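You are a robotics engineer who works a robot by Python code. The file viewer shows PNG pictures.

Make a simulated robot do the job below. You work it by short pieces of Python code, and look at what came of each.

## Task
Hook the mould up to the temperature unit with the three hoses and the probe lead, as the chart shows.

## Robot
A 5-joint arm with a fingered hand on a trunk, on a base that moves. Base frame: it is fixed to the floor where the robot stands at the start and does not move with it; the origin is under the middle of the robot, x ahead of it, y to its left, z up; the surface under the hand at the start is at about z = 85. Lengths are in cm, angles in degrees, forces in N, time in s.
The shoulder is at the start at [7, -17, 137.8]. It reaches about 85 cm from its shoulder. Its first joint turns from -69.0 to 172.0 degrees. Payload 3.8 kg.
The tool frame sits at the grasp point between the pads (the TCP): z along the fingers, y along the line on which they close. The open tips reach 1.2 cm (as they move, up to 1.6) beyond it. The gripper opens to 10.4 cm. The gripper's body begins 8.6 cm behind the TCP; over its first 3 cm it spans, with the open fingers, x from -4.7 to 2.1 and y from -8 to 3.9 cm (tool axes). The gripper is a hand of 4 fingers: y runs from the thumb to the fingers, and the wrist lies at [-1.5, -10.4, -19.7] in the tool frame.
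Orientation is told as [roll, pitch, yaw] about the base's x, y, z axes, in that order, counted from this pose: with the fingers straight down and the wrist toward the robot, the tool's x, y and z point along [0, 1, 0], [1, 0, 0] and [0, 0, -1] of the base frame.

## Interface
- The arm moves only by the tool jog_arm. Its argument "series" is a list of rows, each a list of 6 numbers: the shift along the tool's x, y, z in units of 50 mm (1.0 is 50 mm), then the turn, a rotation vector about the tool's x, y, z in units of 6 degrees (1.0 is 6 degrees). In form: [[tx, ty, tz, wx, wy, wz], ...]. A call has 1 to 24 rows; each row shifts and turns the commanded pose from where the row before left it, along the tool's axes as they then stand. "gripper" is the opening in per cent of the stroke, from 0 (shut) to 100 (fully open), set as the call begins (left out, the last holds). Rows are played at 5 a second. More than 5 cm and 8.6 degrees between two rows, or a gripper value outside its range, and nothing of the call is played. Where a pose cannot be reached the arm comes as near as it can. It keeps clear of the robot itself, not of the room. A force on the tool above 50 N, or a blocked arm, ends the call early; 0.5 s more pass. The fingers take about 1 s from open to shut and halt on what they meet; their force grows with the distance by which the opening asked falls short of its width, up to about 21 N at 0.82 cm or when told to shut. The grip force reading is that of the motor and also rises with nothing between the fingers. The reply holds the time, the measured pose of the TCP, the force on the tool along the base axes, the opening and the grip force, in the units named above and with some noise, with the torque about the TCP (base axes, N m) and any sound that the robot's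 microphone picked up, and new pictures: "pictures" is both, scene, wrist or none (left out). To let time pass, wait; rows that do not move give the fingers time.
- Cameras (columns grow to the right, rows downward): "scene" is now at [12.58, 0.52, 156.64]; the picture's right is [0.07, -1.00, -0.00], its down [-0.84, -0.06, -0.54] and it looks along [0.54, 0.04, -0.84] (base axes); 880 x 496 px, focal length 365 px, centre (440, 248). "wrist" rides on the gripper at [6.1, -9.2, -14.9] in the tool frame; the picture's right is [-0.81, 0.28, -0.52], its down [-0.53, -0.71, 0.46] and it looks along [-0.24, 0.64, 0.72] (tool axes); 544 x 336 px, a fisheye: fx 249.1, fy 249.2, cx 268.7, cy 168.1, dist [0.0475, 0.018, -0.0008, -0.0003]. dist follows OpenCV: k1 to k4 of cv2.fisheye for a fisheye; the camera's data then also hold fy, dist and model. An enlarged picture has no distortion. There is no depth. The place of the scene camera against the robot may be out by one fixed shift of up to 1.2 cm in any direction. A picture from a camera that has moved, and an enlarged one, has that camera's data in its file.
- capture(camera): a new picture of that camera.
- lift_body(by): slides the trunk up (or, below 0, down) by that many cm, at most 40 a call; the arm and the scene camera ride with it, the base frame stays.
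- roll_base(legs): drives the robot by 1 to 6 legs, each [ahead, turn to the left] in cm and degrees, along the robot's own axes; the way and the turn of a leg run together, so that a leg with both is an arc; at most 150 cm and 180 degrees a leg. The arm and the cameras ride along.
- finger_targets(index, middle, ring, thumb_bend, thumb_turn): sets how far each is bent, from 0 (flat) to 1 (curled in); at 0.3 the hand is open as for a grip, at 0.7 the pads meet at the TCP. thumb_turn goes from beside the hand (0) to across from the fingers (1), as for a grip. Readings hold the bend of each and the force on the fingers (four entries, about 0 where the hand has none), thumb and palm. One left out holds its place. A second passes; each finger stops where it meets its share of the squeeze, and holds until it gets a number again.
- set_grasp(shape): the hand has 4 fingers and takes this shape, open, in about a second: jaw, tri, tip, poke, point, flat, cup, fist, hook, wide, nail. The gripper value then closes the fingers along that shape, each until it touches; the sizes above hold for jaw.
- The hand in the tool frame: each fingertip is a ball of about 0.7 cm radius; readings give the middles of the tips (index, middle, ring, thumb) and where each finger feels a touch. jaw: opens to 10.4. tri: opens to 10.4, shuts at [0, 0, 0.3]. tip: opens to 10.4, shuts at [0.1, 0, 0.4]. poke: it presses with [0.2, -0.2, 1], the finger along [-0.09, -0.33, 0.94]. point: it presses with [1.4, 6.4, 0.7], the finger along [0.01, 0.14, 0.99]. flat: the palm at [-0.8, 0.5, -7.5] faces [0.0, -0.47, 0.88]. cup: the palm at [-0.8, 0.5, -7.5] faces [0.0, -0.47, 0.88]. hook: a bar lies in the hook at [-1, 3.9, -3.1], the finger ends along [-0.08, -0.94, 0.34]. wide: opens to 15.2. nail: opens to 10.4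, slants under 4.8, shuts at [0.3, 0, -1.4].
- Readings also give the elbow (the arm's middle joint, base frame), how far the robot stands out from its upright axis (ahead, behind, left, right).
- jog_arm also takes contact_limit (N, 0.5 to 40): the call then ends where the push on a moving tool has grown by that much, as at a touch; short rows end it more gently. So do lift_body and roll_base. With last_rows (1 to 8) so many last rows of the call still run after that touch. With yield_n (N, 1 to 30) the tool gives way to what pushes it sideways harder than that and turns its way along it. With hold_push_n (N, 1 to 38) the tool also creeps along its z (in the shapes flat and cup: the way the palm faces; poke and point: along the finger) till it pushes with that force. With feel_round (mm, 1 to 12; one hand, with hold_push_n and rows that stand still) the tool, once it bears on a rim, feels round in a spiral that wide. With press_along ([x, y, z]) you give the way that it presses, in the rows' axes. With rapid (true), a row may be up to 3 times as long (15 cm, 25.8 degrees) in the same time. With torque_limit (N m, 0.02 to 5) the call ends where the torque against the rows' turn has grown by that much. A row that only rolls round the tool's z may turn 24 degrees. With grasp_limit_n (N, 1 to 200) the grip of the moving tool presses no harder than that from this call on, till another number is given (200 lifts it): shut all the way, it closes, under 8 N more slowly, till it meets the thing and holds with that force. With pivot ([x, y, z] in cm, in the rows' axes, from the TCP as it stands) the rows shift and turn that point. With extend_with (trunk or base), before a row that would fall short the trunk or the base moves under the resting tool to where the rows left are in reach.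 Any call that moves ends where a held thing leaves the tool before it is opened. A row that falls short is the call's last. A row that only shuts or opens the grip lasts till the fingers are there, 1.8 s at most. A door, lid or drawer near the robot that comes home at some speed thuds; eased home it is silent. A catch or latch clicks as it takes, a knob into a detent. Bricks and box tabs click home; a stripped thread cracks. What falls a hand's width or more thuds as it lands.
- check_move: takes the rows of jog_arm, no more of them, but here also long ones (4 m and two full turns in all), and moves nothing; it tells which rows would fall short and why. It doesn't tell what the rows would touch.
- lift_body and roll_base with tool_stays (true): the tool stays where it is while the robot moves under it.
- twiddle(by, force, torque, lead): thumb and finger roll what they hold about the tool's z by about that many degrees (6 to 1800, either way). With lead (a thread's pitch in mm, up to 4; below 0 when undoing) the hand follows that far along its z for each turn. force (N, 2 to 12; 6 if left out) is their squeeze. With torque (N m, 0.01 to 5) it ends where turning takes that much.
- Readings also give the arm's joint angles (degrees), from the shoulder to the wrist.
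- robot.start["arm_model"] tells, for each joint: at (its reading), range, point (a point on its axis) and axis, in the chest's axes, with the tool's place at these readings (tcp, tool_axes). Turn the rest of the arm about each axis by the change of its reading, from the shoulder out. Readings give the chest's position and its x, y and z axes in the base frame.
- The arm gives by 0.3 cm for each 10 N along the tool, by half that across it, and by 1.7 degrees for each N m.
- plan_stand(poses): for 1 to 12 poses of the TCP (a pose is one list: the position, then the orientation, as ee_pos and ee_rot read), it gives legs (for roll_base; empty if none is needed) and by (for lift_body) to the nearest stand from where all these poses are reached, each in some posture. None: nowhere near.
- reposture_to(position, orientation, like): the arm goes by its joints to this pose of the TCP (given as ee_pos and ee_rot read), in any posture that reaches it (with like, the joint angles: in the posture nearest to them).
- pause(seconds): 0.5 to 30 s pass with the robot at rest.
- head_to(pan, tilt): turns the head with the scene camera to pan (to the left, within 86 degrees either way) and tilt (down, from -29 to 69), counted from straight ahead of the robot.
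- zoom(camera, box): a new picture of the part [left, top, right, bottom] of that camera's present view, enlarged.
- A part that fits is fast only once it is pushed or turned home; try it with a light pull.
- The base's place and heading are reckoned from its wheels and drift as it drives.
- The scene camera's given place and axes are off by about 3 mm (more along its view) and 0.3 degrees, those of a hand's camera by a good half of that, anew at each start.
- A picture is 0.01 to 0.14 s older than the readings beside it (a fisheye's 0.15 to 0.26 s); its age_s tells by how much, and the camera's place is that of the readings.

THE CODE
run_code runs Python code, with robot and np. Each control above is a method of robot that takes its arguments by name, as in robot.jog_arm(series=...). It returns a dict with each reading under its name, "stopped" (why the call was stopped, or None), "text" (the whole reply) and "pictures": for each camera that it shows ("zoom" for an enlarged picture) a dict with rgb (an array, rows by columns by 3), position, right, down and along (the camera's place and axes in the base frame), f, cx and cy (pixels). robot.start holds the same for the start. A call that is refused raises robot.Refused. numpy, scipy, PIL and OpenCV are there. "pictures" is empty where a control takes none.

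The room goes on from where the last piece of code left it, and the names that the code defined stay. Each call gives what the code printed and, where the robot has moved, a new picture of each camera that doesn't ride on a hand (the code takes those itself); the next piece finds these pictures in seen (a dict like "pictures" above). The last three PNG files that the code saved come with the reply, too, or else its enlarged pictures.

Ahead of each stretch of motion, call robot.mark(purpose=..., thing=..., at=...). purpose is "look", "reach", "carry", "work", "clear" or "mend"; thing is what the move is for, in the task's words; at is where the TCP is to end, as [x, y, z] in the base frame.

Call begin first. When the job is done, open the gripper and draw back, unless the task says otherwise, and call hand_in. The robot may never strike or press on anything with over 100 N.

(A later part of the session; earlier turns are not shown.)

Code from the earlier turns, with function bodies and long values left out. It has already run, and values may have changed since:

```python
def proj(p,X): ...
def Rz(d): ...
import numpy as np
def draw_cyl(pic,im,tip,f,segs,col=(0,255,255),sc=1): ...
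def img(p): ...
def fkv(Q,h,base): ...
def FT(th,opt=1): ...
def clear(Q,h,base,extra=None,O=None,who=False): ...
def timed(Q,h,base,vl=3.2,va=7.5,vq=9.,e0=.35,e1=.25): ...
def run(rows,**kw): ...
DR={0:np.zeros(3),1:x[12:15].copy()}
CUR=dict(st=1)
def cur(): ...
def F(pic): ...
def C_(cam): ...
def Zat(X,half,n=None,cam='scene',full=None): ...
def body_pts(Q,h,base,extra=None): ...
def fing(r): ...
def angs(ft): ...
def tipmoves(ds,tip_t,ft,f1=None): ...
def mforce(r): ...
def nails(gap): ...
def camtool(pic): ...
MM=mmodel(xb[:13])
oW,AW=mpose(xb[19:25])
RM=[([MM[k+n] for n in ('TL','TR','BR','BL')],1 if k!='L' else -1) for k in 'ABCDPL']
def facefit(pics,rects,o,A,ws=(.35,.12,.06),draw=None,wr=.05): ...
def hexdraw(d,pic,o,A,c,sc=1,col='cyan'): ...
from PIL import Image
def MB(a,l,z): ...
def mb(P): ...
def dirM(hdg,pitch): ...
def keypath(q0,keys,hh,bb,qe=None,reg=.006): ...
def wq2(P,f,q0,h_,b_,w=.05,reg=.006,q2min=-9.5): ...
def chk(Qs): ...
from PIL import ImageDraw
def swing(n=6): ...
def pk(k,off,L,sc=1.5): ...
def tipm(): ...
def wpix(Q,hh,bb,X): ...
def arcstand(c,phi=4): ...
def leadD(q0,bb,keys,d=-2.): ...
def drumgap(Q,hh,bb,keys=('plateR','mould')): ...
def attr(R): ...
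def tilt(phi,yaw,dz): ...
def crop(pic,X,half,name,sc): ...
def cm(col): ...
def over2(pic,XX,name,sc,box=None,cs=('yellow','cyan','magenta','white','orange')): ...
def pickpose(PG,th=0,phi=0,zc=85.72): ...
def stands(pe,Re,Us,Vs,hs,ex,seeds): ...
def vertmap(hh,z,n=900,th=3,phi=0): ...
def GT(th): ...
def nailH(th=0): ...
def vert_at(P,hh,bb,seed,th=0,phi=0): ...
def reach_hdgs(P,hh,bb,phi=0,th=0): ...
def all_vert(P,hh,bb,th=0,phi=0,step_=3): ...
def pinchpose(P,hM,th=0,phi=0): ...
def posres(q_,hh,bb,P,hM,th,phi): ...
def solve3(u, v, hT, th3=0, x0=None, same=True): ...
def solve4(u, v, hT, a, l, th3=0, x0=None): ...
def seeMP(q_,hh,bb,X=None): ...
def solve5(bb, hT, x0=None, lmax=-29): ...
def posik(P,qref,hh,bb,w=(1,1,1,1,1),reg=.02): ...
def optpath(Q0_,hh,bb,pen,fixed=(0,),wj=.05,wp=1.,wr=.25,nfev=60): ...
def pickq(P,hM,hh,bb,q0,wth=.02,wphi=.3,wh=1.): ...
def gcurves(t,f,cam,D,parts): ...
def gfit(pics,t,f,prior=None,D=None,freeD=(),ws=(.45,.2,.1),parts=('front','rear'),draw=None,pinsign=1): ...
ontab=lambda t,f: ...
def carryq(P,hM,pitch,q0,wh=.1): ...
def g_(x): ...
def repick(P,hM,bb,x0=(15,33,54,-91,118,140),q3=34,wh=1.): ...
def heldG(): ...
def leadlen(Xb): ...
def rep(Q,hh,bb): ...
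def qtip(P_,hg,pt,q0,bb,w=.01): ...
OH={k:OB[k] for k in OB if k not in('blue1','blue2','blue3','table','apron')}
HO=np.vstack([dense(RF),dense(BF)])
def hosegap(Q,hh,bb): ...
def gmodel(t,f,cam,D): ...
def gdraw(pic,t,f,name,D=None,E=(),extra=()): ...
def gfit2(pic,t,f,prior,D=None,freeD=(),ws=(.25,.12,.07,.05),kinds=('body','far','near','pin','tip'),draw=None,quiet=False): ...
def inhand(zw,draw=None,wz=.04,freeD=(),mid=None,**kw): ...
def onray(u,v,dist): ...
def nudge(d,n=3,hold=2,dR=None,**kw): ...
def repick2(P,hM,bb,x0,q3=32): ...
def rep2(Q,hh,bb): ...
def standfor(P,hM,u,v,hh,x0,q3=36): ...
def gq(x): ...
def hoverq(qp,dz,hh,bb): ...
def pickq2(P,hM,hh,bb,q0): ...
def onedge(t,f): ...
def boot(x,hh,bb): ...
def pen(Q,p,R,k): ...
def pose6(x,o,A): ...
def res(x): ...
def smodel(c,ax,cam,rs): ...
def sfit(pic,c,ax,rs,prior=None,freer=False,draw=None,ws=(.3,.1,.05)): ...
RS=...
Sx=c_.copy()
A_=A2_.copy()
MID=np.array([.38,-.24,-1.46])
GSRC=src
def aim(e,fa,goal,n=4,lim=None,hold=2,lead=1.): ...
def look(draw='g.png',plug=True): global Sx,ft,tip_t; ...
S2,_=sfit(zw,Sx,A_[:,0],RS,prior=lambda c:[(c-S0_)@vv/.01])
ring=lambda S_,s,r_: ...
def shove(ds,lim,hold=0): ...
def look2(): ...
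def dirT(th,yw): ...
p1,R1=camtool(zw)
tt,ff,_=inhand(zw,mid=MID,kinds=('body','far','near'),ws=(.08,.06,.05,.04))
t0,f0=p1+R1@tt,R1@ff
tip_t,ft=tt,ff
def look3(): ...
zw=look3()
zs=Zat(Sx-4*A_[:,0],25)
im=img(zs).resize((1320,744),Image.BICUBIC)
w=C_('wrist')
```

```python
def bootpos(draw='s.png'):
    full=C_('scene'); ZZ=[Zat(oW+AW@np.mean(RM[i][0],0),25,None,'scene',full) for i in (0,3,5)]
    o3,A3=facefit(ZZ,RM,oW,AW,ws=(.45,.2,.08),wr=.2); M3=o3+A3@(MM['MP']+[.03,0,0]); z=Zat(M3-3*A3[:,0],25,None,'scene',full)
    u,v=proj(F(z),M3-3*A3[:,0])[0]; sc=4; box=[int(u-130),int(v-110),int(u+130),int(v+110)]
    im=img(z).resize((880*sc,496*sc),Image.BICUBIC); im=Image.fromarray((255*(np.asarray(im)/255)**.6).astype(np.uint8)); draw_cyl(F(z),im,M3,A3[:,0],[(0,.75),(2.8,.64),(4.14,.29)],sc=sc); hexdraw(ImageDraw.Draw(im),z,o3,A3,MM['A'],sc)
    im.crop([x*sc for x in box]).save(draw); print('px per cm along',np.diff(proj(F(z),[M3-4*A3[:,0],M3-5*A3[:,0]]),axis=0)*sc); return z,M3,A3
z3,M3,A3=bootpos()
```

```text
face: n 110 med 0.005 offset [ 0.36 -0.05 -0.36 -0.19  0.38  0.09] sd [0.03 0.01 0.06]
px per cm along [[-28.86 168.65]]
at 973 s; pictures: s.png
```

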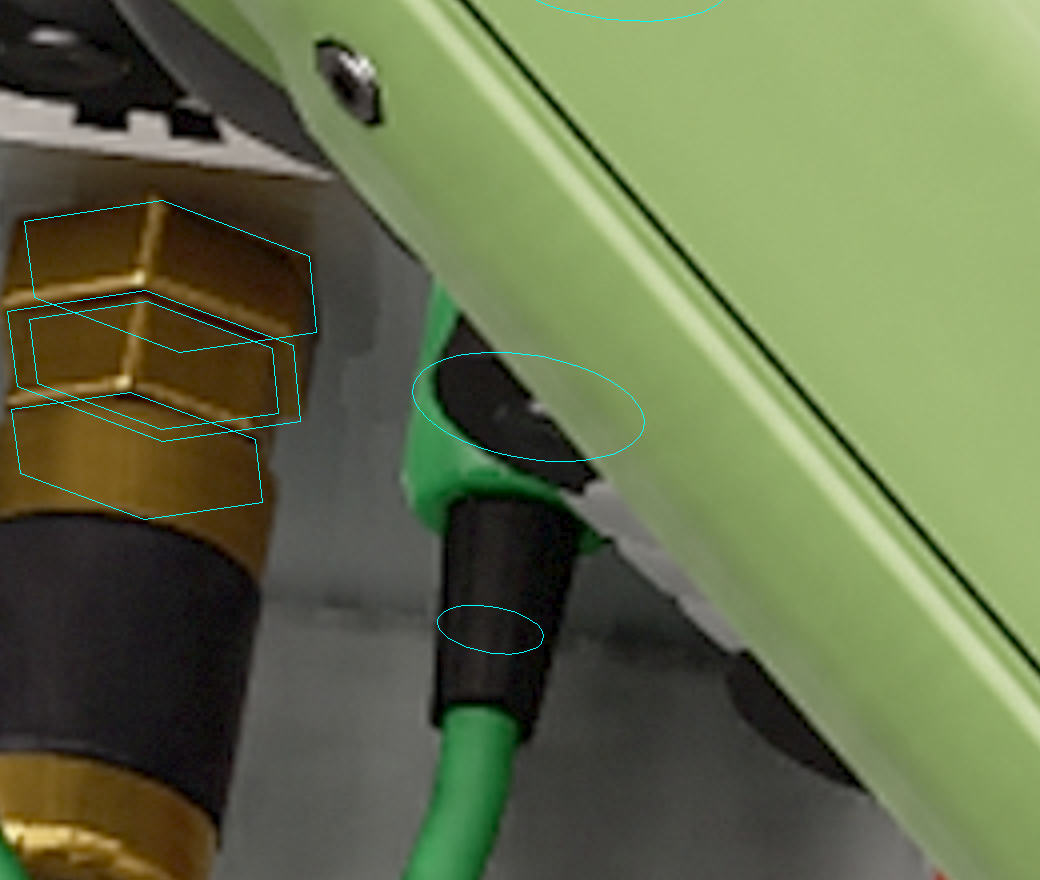

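```python
robot.mark(purpose='mend',thing='probe lead plug in mould PROBE',at=list(fkv(*cur())[0]-2.1*A_[:,0]))
r=shove([(-.3,0,-.02),(-.6,0,-.04),(-.75,0,-.05)],None,hold=2); print(tipm())
z3,M3,A3=bootpos(); zw=look3()
```

```text
t 974.3 stop None pos [23.3, -2.81, 95.24] rot [4.4, 25.5, -63.5] F [1.6, -1.9, 0.8] gap 0.57 gf 9.9 q [   2.7   10.4   97.2 -106.5  141.3] base [-11.54 -36.82  76.53] h 148.69
    ['mean force: [0.05, -1.24, -0.06]', 'touch: [[0.18, 0.58, -1.3], -, -, [0.23, -0.7, -1.56]]', "joints allow a turn about the tool's z of: [0.0, 0.0]"]
moved [-0.09 -0.02  0.05] F [-0.56 -1.11 -0.06] ff [9.7, 0.0, 0.1, 0.0, 7.6, 0.0] [0.33, 0.81, -1.26] [0.22, -1.3, -1.61]
[1.76 0.12 0.46]
  face: n 105 med 0.005 offset [ 0.26 -0.02 -0.11 -0.19  0.29  0.09] sd [0.04 0.01 0.09]
px per cm along [[-29.   169.64]]
  green edges {'body': 10, 'near': 6} med 0.0067 {}
  tip in tool [ 2.95 -0.43 -1.33] angles [ 4.1 -4.4] at pinch [ 0.39 -0.23 -1.52] fingertip middle [ 0.38 -0.24 -1.46]
tip vs mouth (readings) [1.81 0.16 0.42] dir [1.3 2.3]
at 974 s; pictures: scene, s.png, g.png
```

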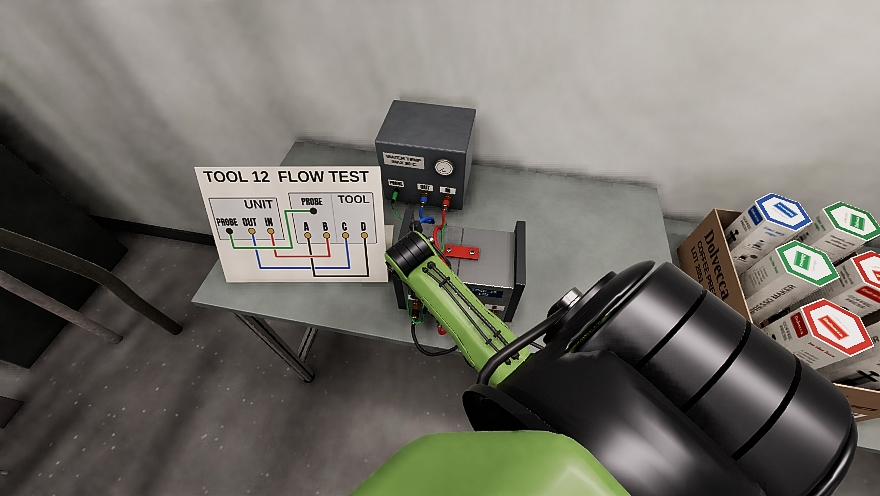

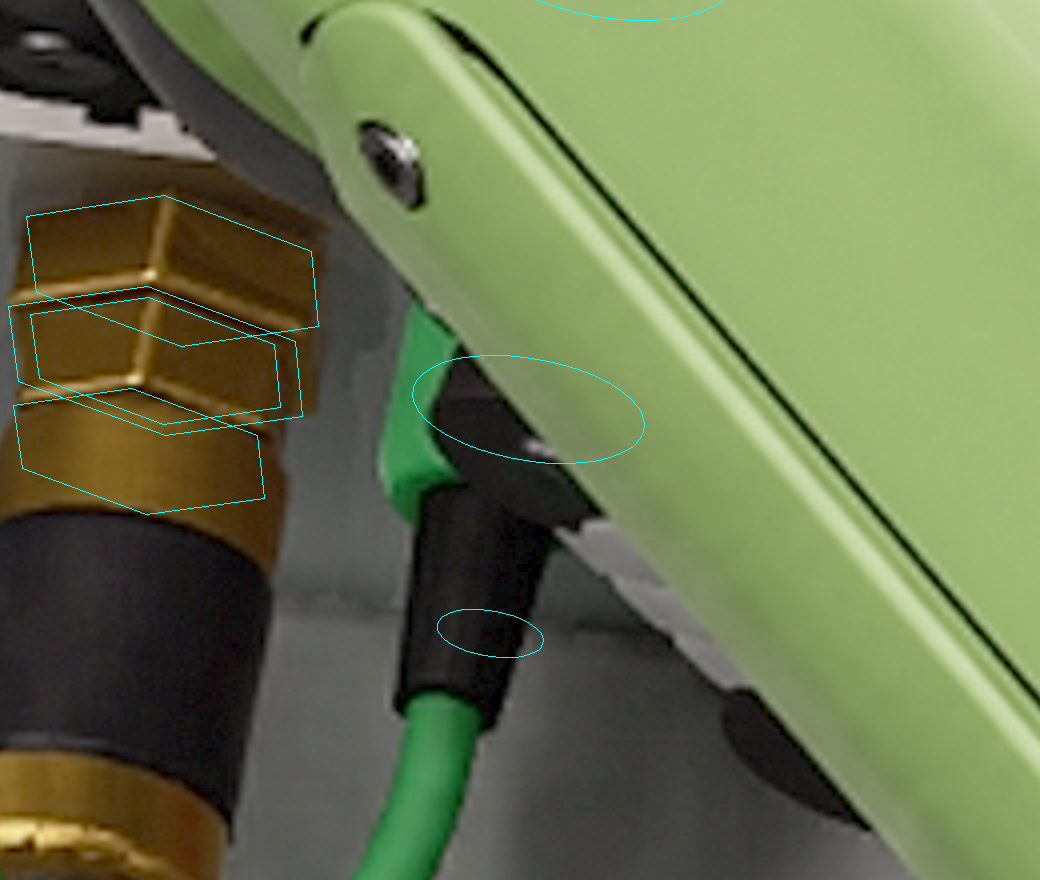

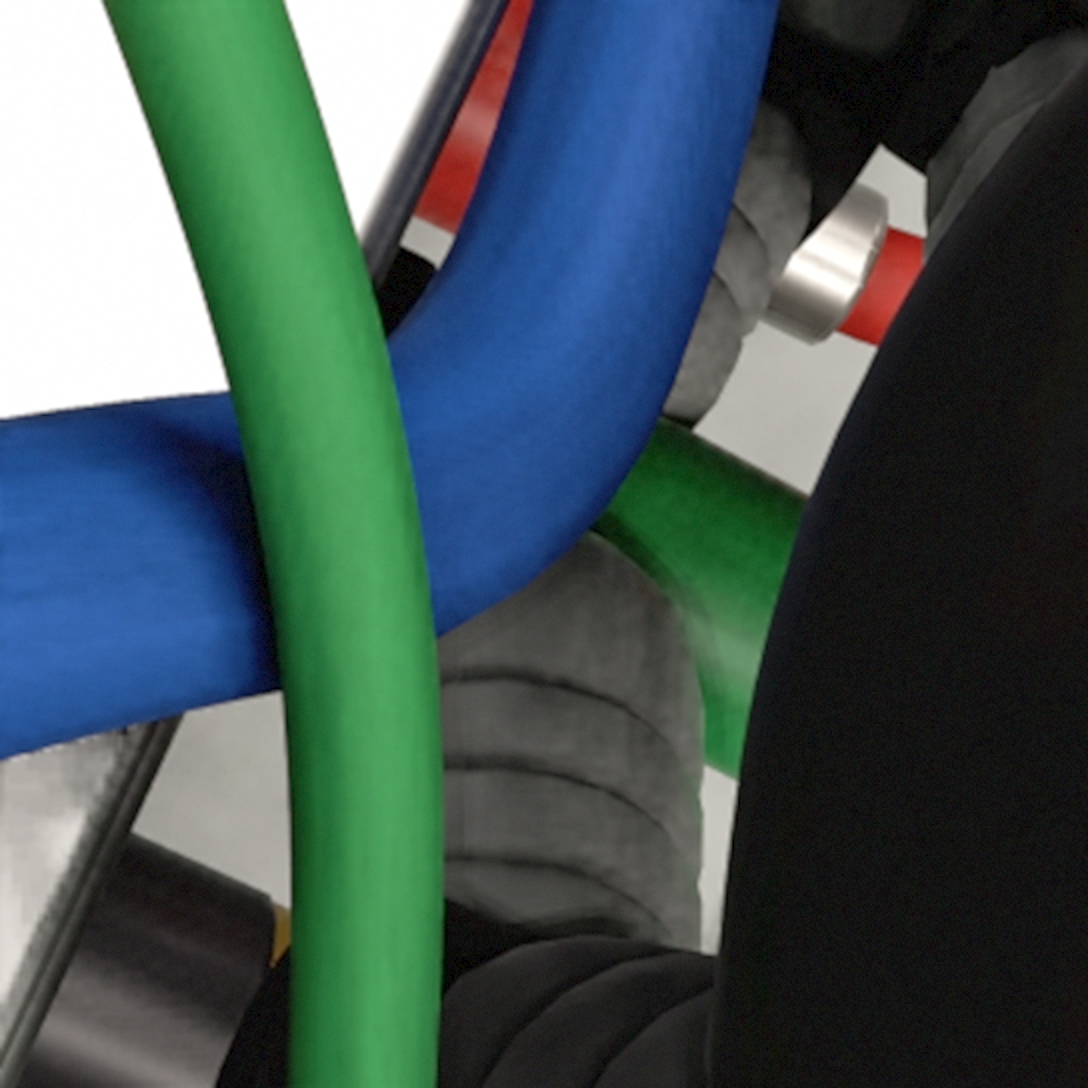

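```python
ds=[A_@np.array(d) for d in [(-.2,-.02,0),(-.6,-.05,0),(-1.1,-.07,0),(-1.5,-.08,0)]]
rows=tipmoves(ds,tip_t,ft)
r=run([[0]*6]*3+rows+[[0]*6],gripper=22); fing(r); print(tipm())
z3,M3,A3=bootpos()
zw=Zat(Sx-1.7*A_[:,0],34,None,'wrist'); im=np.asarray(img(zw).resize((1088,1088),Image.BICUBIC)).astype(float); Image.fromarray((255*(im/255)**.6).astype(np.uint8)).save('g.png')
```

```text
t 977.5 stop None pos [21.89, -3.66, 95.38] rot [4.1, 26.1, -63.7] F [0.0, 0.6, 1.1] gap 2.31 gf 0.0 q [   0.7    9.4   99.9 -106.8  141.7] base [-11.59 -36.79  76.55] h 148.69
    ["joints allow a turn about the tool's z of: [0.0, 0.0]"]
   tips [[0.19, 1.92, -1.27], [-0.88, -0.45, -4.67], [-2.5, -0.68, -5.56], [0.2, -2.02, -1.5]] ff [0.0, 0.0, 0.0, 0.0, 0.0, 0.1] bend [0.72, 0.93, 0.95, 0.5, 1.0]
[0.16 0.21 0.44]
  face: n 132 med 0.005 offset [ 0.23 -0.02 -0.09 -0.2   0.29  0.14] sd [0.02 0.   0.04]
px per cm along [[-28.84 169.68]]
at 978 s; pictures: scene, s.png, g.png
```

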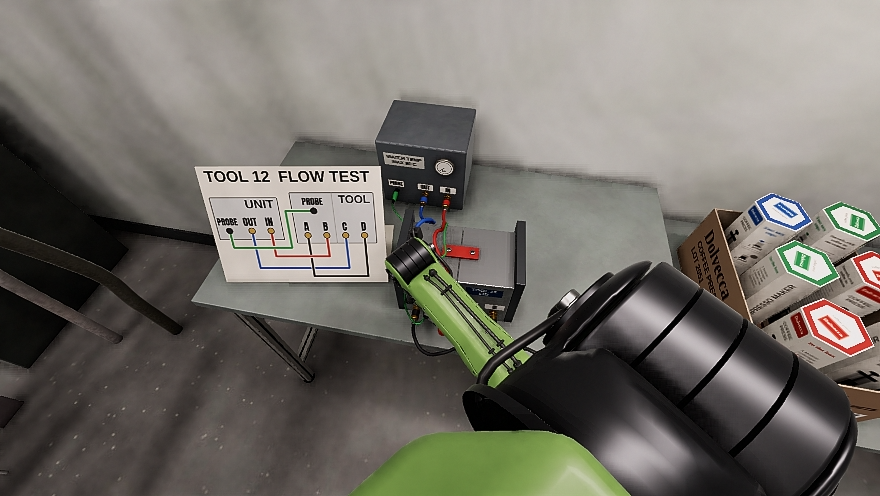

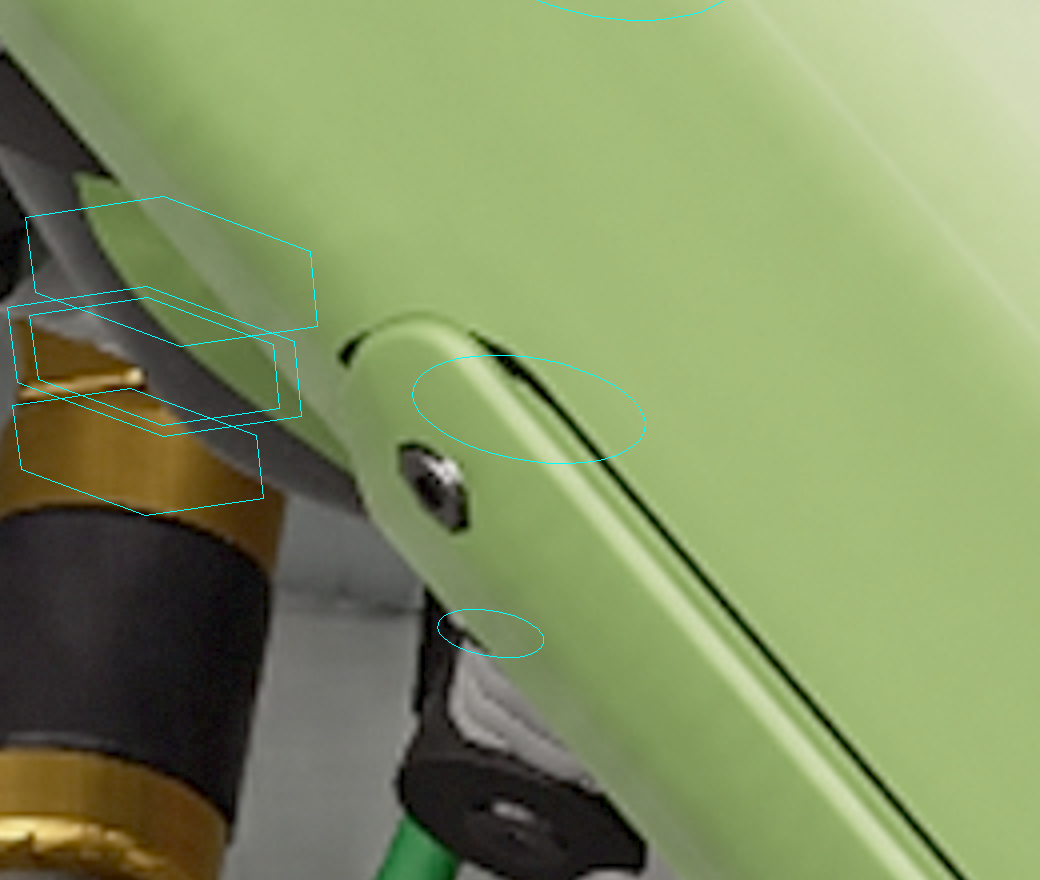

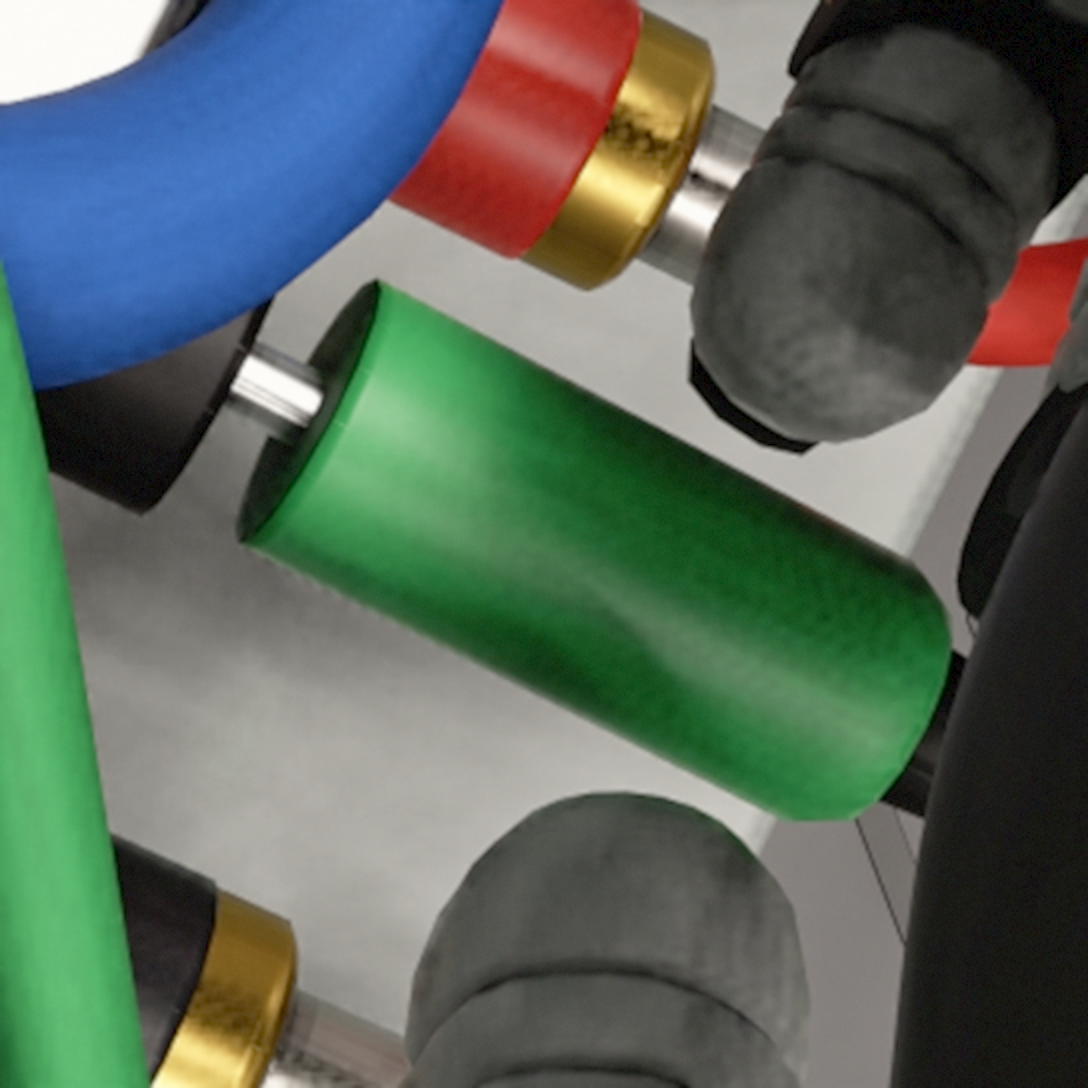

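```python
res_=[]
for k_ in range(2):
    zw=Zat(Sx-1.7*A_[:,0],32,None,'wrist'); p1,R1=camtool(zw)
    t1,f1,D_=gfit2(zw,S2+.92*A_[:,0]+[0,0,.25],A_[:,0],lambda t,f:[],kinds=('body','far','near'),ws=(.25,.12,.07,.05,.04),draw='g.png')
    vv=S2-F(zw)['position']; vv/=np.linalg.norm(vv); S3,_=sfit(zw,S2,A_[:,0],RS,prior=lambda c:[(c-S2)@vv/.01])
    pin=p1+R1@np.array([.38,-.2,-1.5]); s_=(t1-pin)@f1
    print('tip vs mouth',A_.T@(t1-S3),'dir',np.degrees(A_.T@f1)[1:].round(1),'pinch s',round(s_,2),'pinch off the plug axis',A_.T@(pin-(t1-s_*f1)),'pinch vs socket',A_.T@(pin-S3),'plug dir in tool',angs(R1.T@f1))
```

```text
green edges {'body': 43, 'far': 0, 'near': 3} med 0.0005 {}
  socket edges {'sil': 7, 'rim': 6} med 0.0009 r 0.7459 [-0.05  3.07 96.45]
tip vs mouth [0.79 0.   0.11] dir [-1.4 -3. ] pinch s 3.2 pinch off the plug axis [0.   0.05 0.03] pinch vs socket [-2.4   0.13  0.3 ] plug dir in tool [7.2 0.2]
  green edges {'body': 43, 'far': 0, 'near': 3} med 0.0008 {}
  socket edges {'sil': 7, 'rim': 6} med 0.0010 r 0.7459 [-0.05  3.07 96.45]
tip vs mouth [0.85 0.   0.11] dir [-1.4 -2.6] pinch s 3.26 pinch off the plug axis [0.   0.05 0.04] pinch vs socket [-2.4   0.13  0.3 ] plug dir in tool [6.9 0. ]
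at 978 s; pictures: g.png
```

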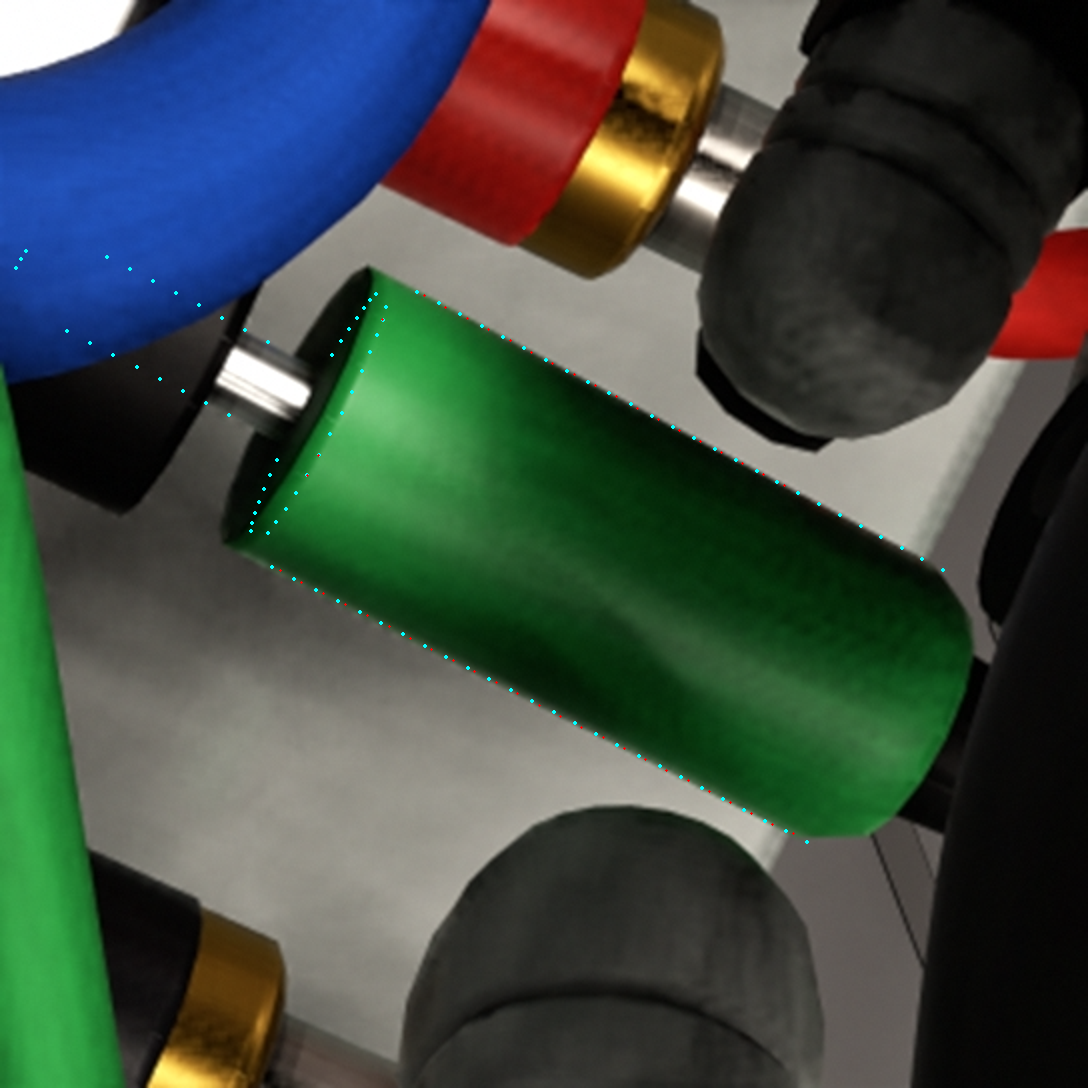

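```python
robot.mark(purpose='work',thing='probe lead plug into mould PROBE',at=list(fkv(*cur())[0]+.5*A_[:,0]))
r=run([[0]*6]*5,gripper=0,grasp_limit_n=18); fing(r); print(A_.T@Rz(DR[CUR['st']][2])@mforce(r))
zw=Zat(Sx-1.7*A_[:,0],32,None,'wrist'); p1,R1=camtool(zw)
t1,f1,D_=gfit2(zw,t1+.1*f1,A_[:,0],lambda t,f:[],kinds=('body','far','near'),ws=(.2,.12,.07,.05,.04),draw='g.png')
S3,_=sfit(zw,S2,A_[:,0],RS,prior=lambda c:[(c-S2)@vv/.01]); print('tip vs mouth',A_.T@(t1-S3),'dir',np.degrees(A_.T@f1)[1:].round(1),'in tool',R1.T@(t1-p1),angs(R1.T@f1))
```

```text
t 979.7 stop None pos [21.94, -3.5, 95.29] rot [3.8, 26.3, -63.2] F [-0.7, -0.6, -0.6] gap 0.68 gf 18.5 q [   0.7    9.4   99.9 -106.7  141.3] base [-11.55 -36.89  76.55] h 148.65
    ['mean force: [-0.61, -0.5, -0.11]', 'touch: [[0.29, 0.62, -1.34], -, -, [0.29, -0.66, -1.58]]', "joints allow a turn about the tool's z of: [0.0, 0.0]"]
   tips [[0.25, 0.95, -1.43], [-0.86, -0.27, -5.81], [-2.41, -0.5, -6.48], [0.27, -1.2, -1.65]] ff [17.2, 0.1, 0.1, 0.0, 16.6, 0.1] bend [0.75, 1.0, 1.0, 0.5, 1.0]
[-0.78 -0.14 -0.11]
  green edges {'body': 37, 'far': 0, 'near': 14} med 0.0010 {}
  socket edges {'sil': 10, 'rim': 7} med 0.0012 r 0.7459 [ 0.09  2.96 96.44]
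tip vs mouth [0.91 0.   0.11] dir [-1.9 -2.4] in tool [ 3.75 -0.06 -1.13] [6.2 0.8]
at 980 s; pictures: scene, g.png
```

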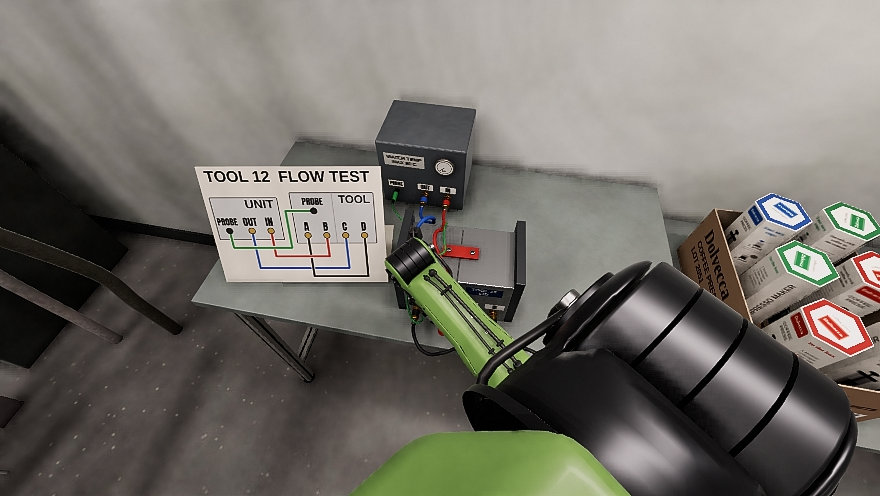

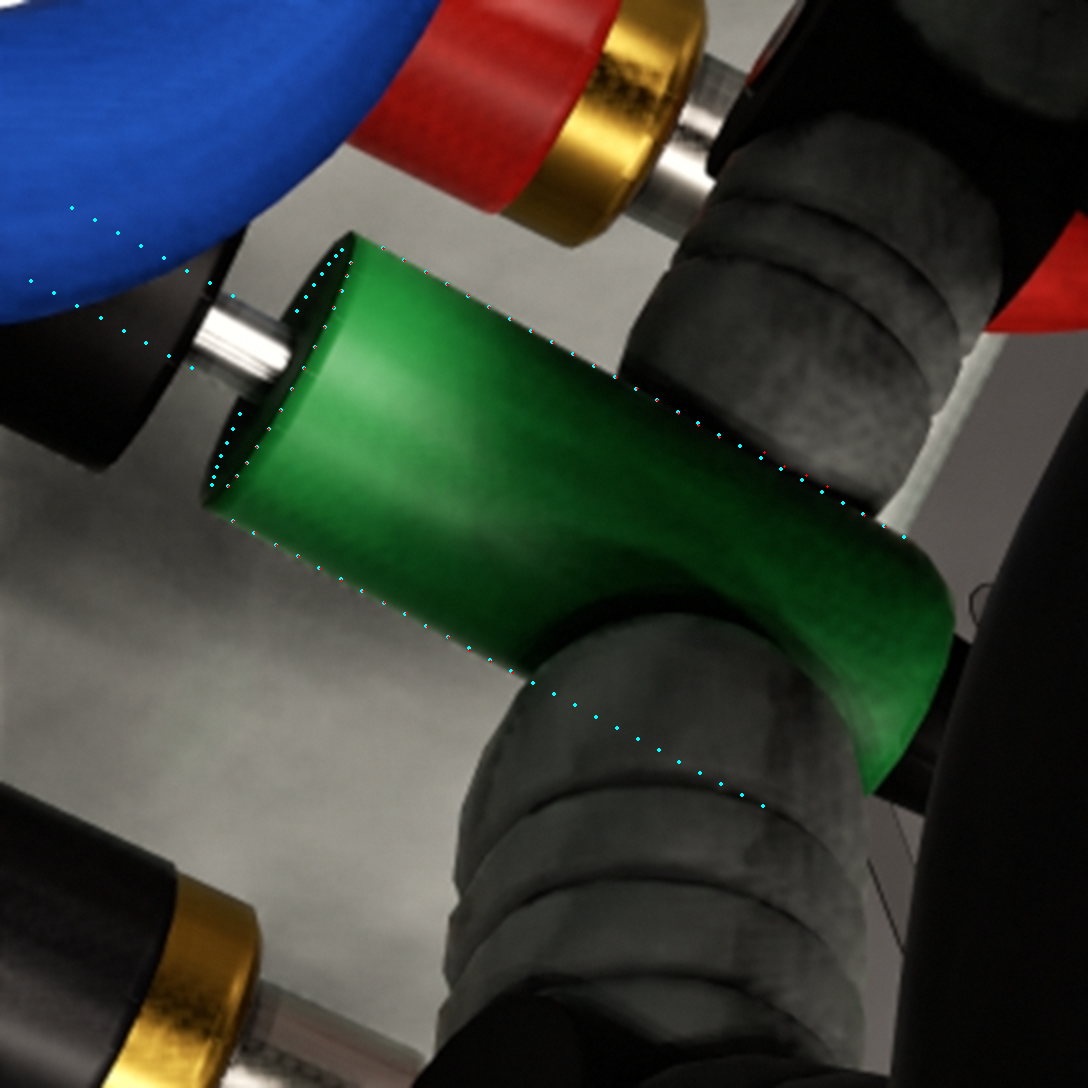

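```python
tip_t,ft=R1.T@(t1-p1),R1.T@f1
r=shove([(s_,0,-.03*min(1,s_)) for s_ in (.15,.35,.55,.75,.95,1.15,1.35,1.55,1.75,1.9)],20); print(tipm())
zw=Zat(Sx-1.3*A_[:,0],34,None,'wrist'); im=np.asarray(img(zw).resize((1088,1088),Image.BICUBIC)).astype(float); Image.fromarray((255*(im/255)**.6).astype(np.uint8)).save('g.png')
z3,M3,A3=bootpos()
```

```text
t 982.0 stop None pos [23.03, -3.25, 95.25] rot [4.1, 24.8, -63.6] F [-15.3, -7.8, -1.4] gap 0.64 gf 18.2 q [   2.7   10.4   96.8 -106.8  141.1] base [-11.96 -37.03  76.56] h 148.67
    ['touch: [[0.28, 0.58, -1.51], -, -, [-0.14, -0.71, -1.57]]', "joints allow a turn about the tool's z of: [0.0, 0.0]", 'heard: snap']
moved [ 0.95 -0.19 -0.23] F [-17.16   0.61  -1.4 ] ff [15.1, 0.0, 0.0, 0.1, 16.8, 0.1] [0.31, 1.02, -1.35] [-0.12, -1.12, -1.71]
[ 2.13 -0.31 -0.03]
  face: n 104 med 0.004 offset [ 0.29 -0.03 -0.19 -0.2   0.3   0.07] sd [0.03 0.01 0.07]
px per cm along [[-28.96 168.79]]
at 982 s; pictures: scene, g.png, s.png
```

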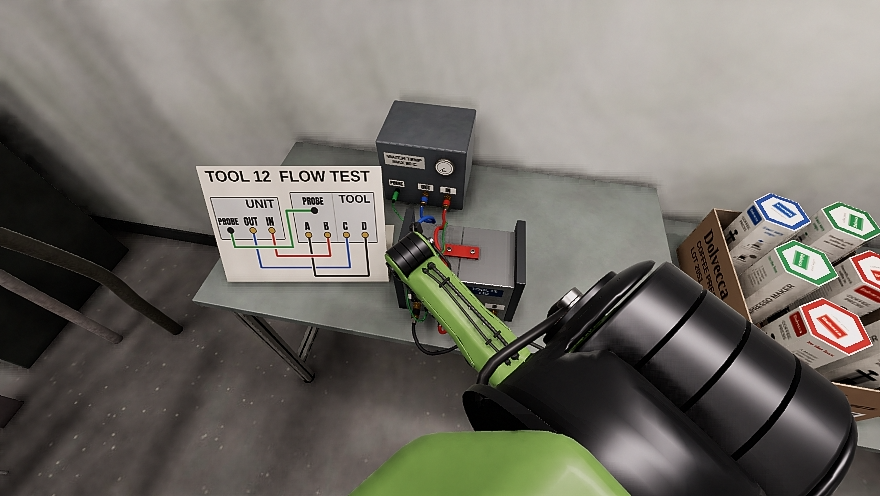

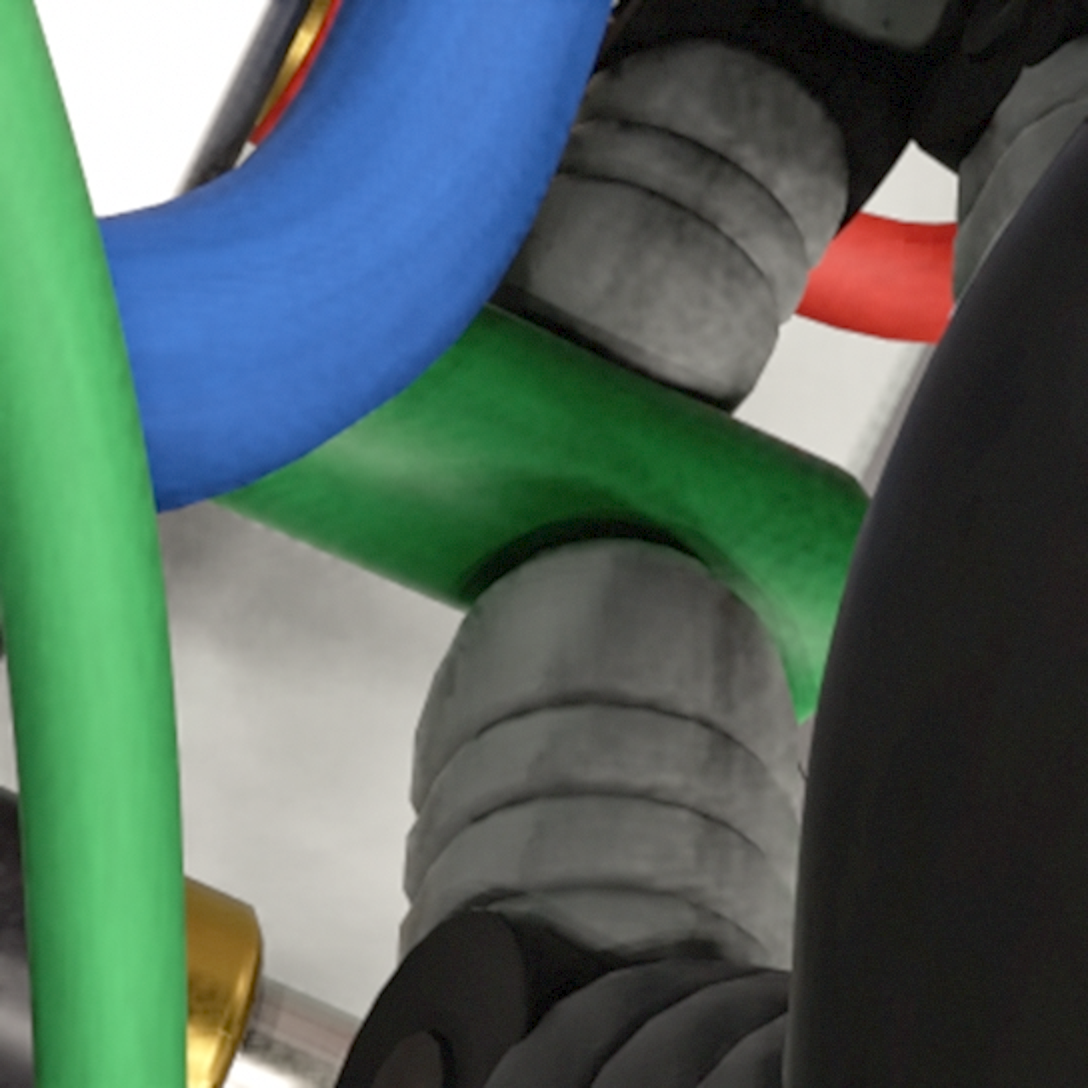

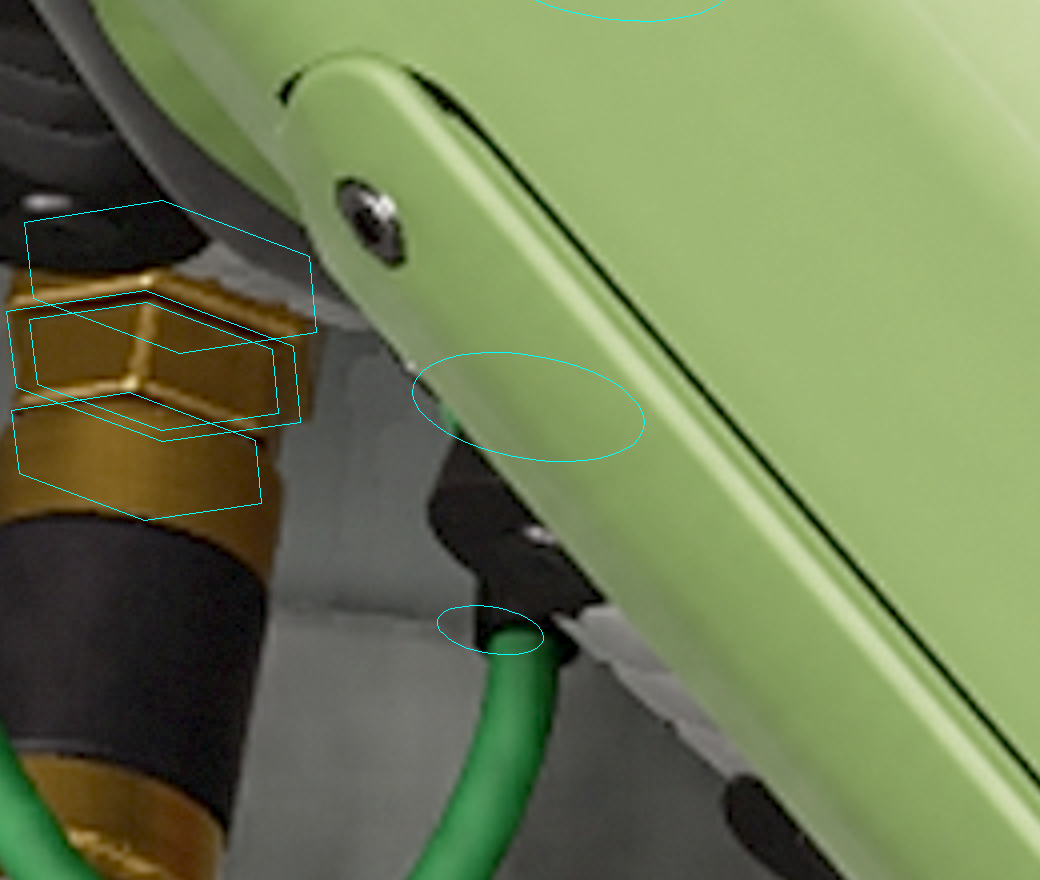

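```python
r=shove([(-.35,0,.02),(-.7,0,.04),(-1.0,0,.06),(-1.2,0,.07),(-1.35,0,.08)],None,hold=2); print(tipm())
zw=Zat(Sx-1.3*A_[:,0],34,None,'wrist'); im=np.asarray(img(zw).resize((1088,1088),Image.BICUBIC)).astype(float); Image.fromarray((255*(im/255)**.6).astype(np.uint8)).save('g.png')
z3,M3,A3=bootpos()
```

```text
t 983.4 stop None pos [22.58, -3.28, 95.3] rot [3.9, 25.9, -63.5] F [6.1, 1.4, 0.3] gap 0.63 gf 18.5 q [   1.5    9.7   98.9 -106.9  141.3] base [-11.29 -36.69  76.53] h 148.69
    ['mean force: [5.37, 1.38, 0.3]', 'touch: [[0.31, 0.55, -1.38], -, -, [0.21, -0.6, -1.6]]', "joints allow a turn about the tool's z of: [0.0, 0.0]"]
moved [-0.13  0.2   0.26] F [ 5.36 -1.4   0.3 ] ff [17.9, 0.0, 0.0, 0.1, 15.9, 0.0] [0.31, 1.02, -1.35] [0.16, -1.18, -1.54]
[ 1.76 -0.16  0.06]
  face: n 121 med 0.004 offset [ 0.31 -0.04 -0.24 -0.19  0.35  0.12] sd [0.01 0.   0.02]
px per cm along [[-28.88 169.71]]
at 983 s; pictures: scene, g.png, s.png
```

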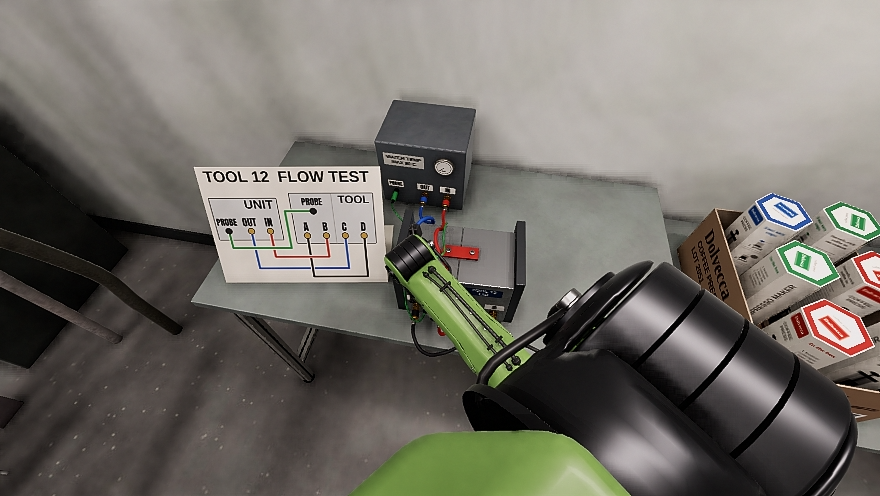

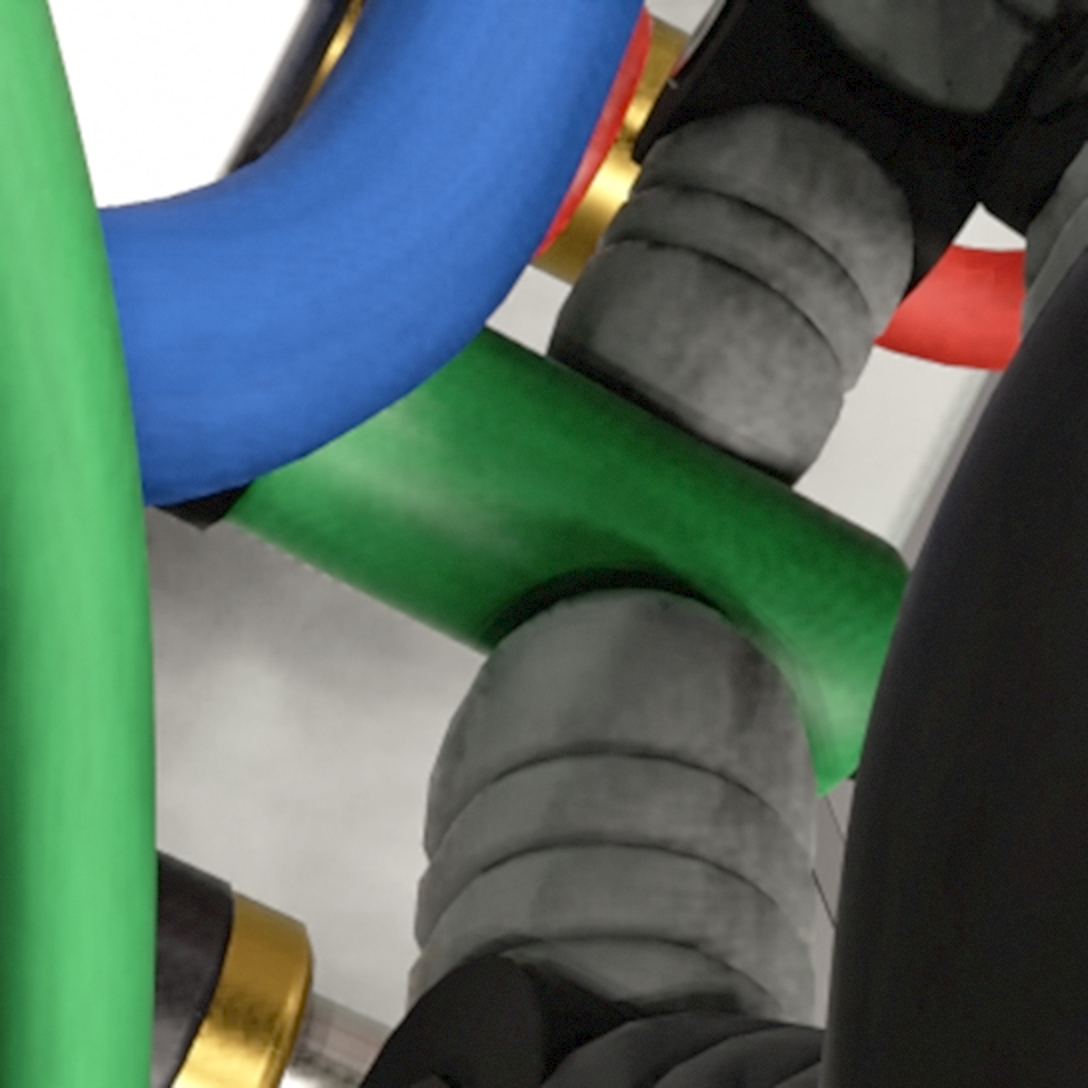

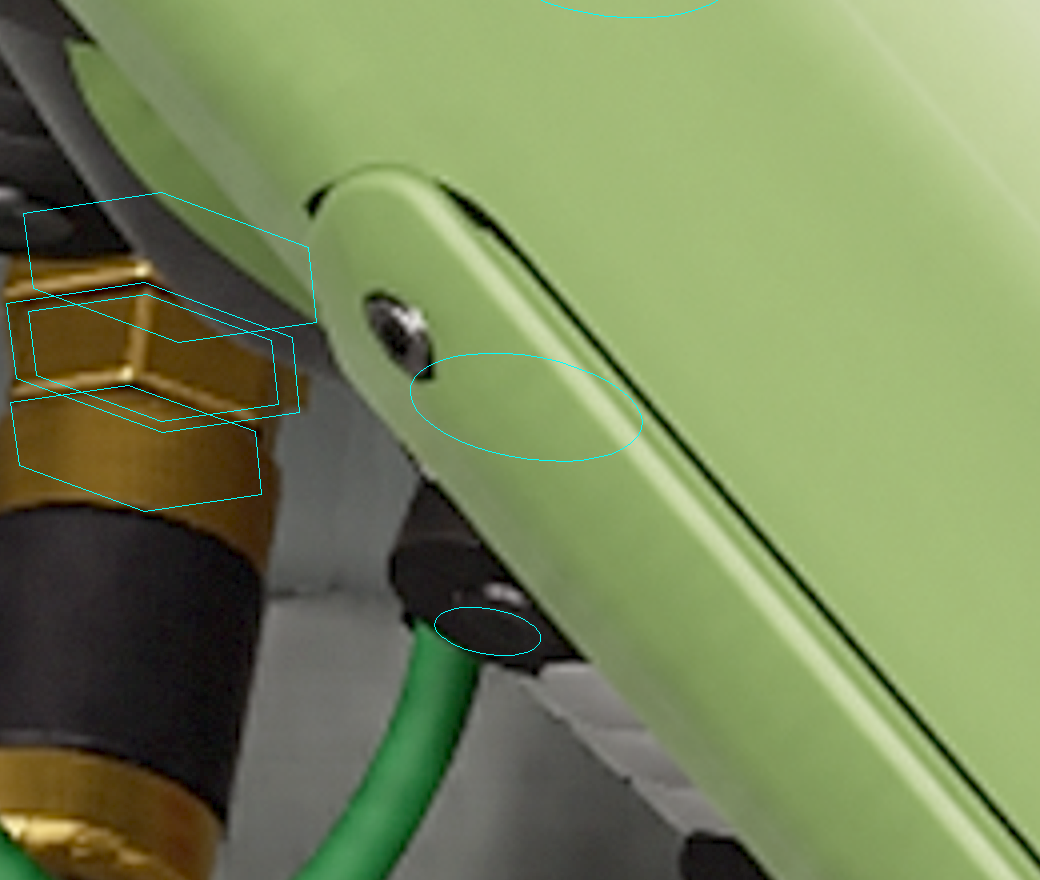

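```python
q,h,b=cur(); hT=h; p,R,_=fkv(q,h,b); print(mb(p))
tipn,ftn=np.array([3.0,-.2,-1.3]),FT(6)
KQ=keypath(q,[((-3.1,3.0,98.5),0,2,.03),((-4.8,2.2,102.5),0,5,.02)],h,b)
qe=wq2(MB(-15,-20,108),dirM(10,20),np.array([-35,25,130,-100,140.]),h,b,w=.004,reg=.02); print(qe,mb(fkv(qe,h,b)[0]))
def hosegap2(Q):
    P,r_,_,_=body_pts(np.atleast_2d(Q),h,b,nails(2.5)); return (np.linalg.norm(P[:,:,None]-HO,axis=-1).min(-1)-r_-.45).min(-1)
def pen(Q,p,R,k): return np.r_[2*np.maximum(np.interp(np.arange(len(Q)),[0,2,4,20],[-5,-1,3,4])-hosegap2(Q),0),2*np.maximum(np.interp(np.arange(len(Q)),[0,2,5],[0,2,5])-clear(Q,h,b,nails(2.5),O=OH),0),np.maximum(Q[:,4]-164,0)]
Qx=optpath(np.vstack([KQ[:2],np.linspace(KQ[2],qe,9)]),h,b,pen,fixed=(0,1,2))
for x_,g_ in zip(Qx,hosegap2(Qx)): p,R,_=fkv(x_,h,b); print(x_.round(0),mb(p).round(1),(attr(R)-[22.9,0,0]).round(0),round(g_,1),{k:v[0] for k,v in clear(x_,h,b,nails(2.5),O=OH,who=True).items() if v[0]<3})
print(chk(timed(Qx,h,b)[:25]))
```

```text
[-2.06  3.59 95.33]
[ -35.32   31.07  139.   -110.     19.31] [-13.67 -20.38 104.55]
[   2.   10.   99. -107.  141.] [-2.1  3.6 95.3] [-4.  4. 26.] -1.3 {'mould': 1.9, 'sMP': 1.2}
[  -3.   10.  110. -108.  141.] [-3.1  3.  98.5] [-3.  7. 29.] -1.4 {'mould': 2.9, 'sMP': 2.8}
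[  -9.   11.  123. -108.  143.] [ -4.8   2.2 102.5] [-3. 12. 35.] 1.1 {}
[ -14.   13.  130. -108.  137.] [ -6.2   0.6 104.5] [ 5. 15. 34.] 3.4 {}
[ -17.   16.  134. -109.  126.] [ -7.5  -1.4 105. ] [19. 15. 29.] 4.9 {}
[ -20.   19.  136. -109.  111.] [ -8.6  -3.9 104.7] [36. 11. 22.] 6.0 {}
[ -23.   22.  136. -109.   94.] [ -9.5  -6.7 104.1] [53.  4. 17.] 7.0 {}
[ -25.   25.  136. -109.   76.] [-10.4  -9.9 103.4] [71. -6. 15.] 8.0 {}
[ -28.   27.  136. -109.   57.] [-11.4 -13.2 103.1] [ 90. -16.  19.] 9.3 {}
[ -31.   29.  137. -109.   38.] [-12.4 -16.8 103.4] [112. -23.  26.] 11.4 {}
[ -35.   31.  139. -110.   19.] [-13.7 -20.4 104.5] [135. -27.  38.] 13.8 {}
every row is in reach
at 983 s; pictures: scene
```

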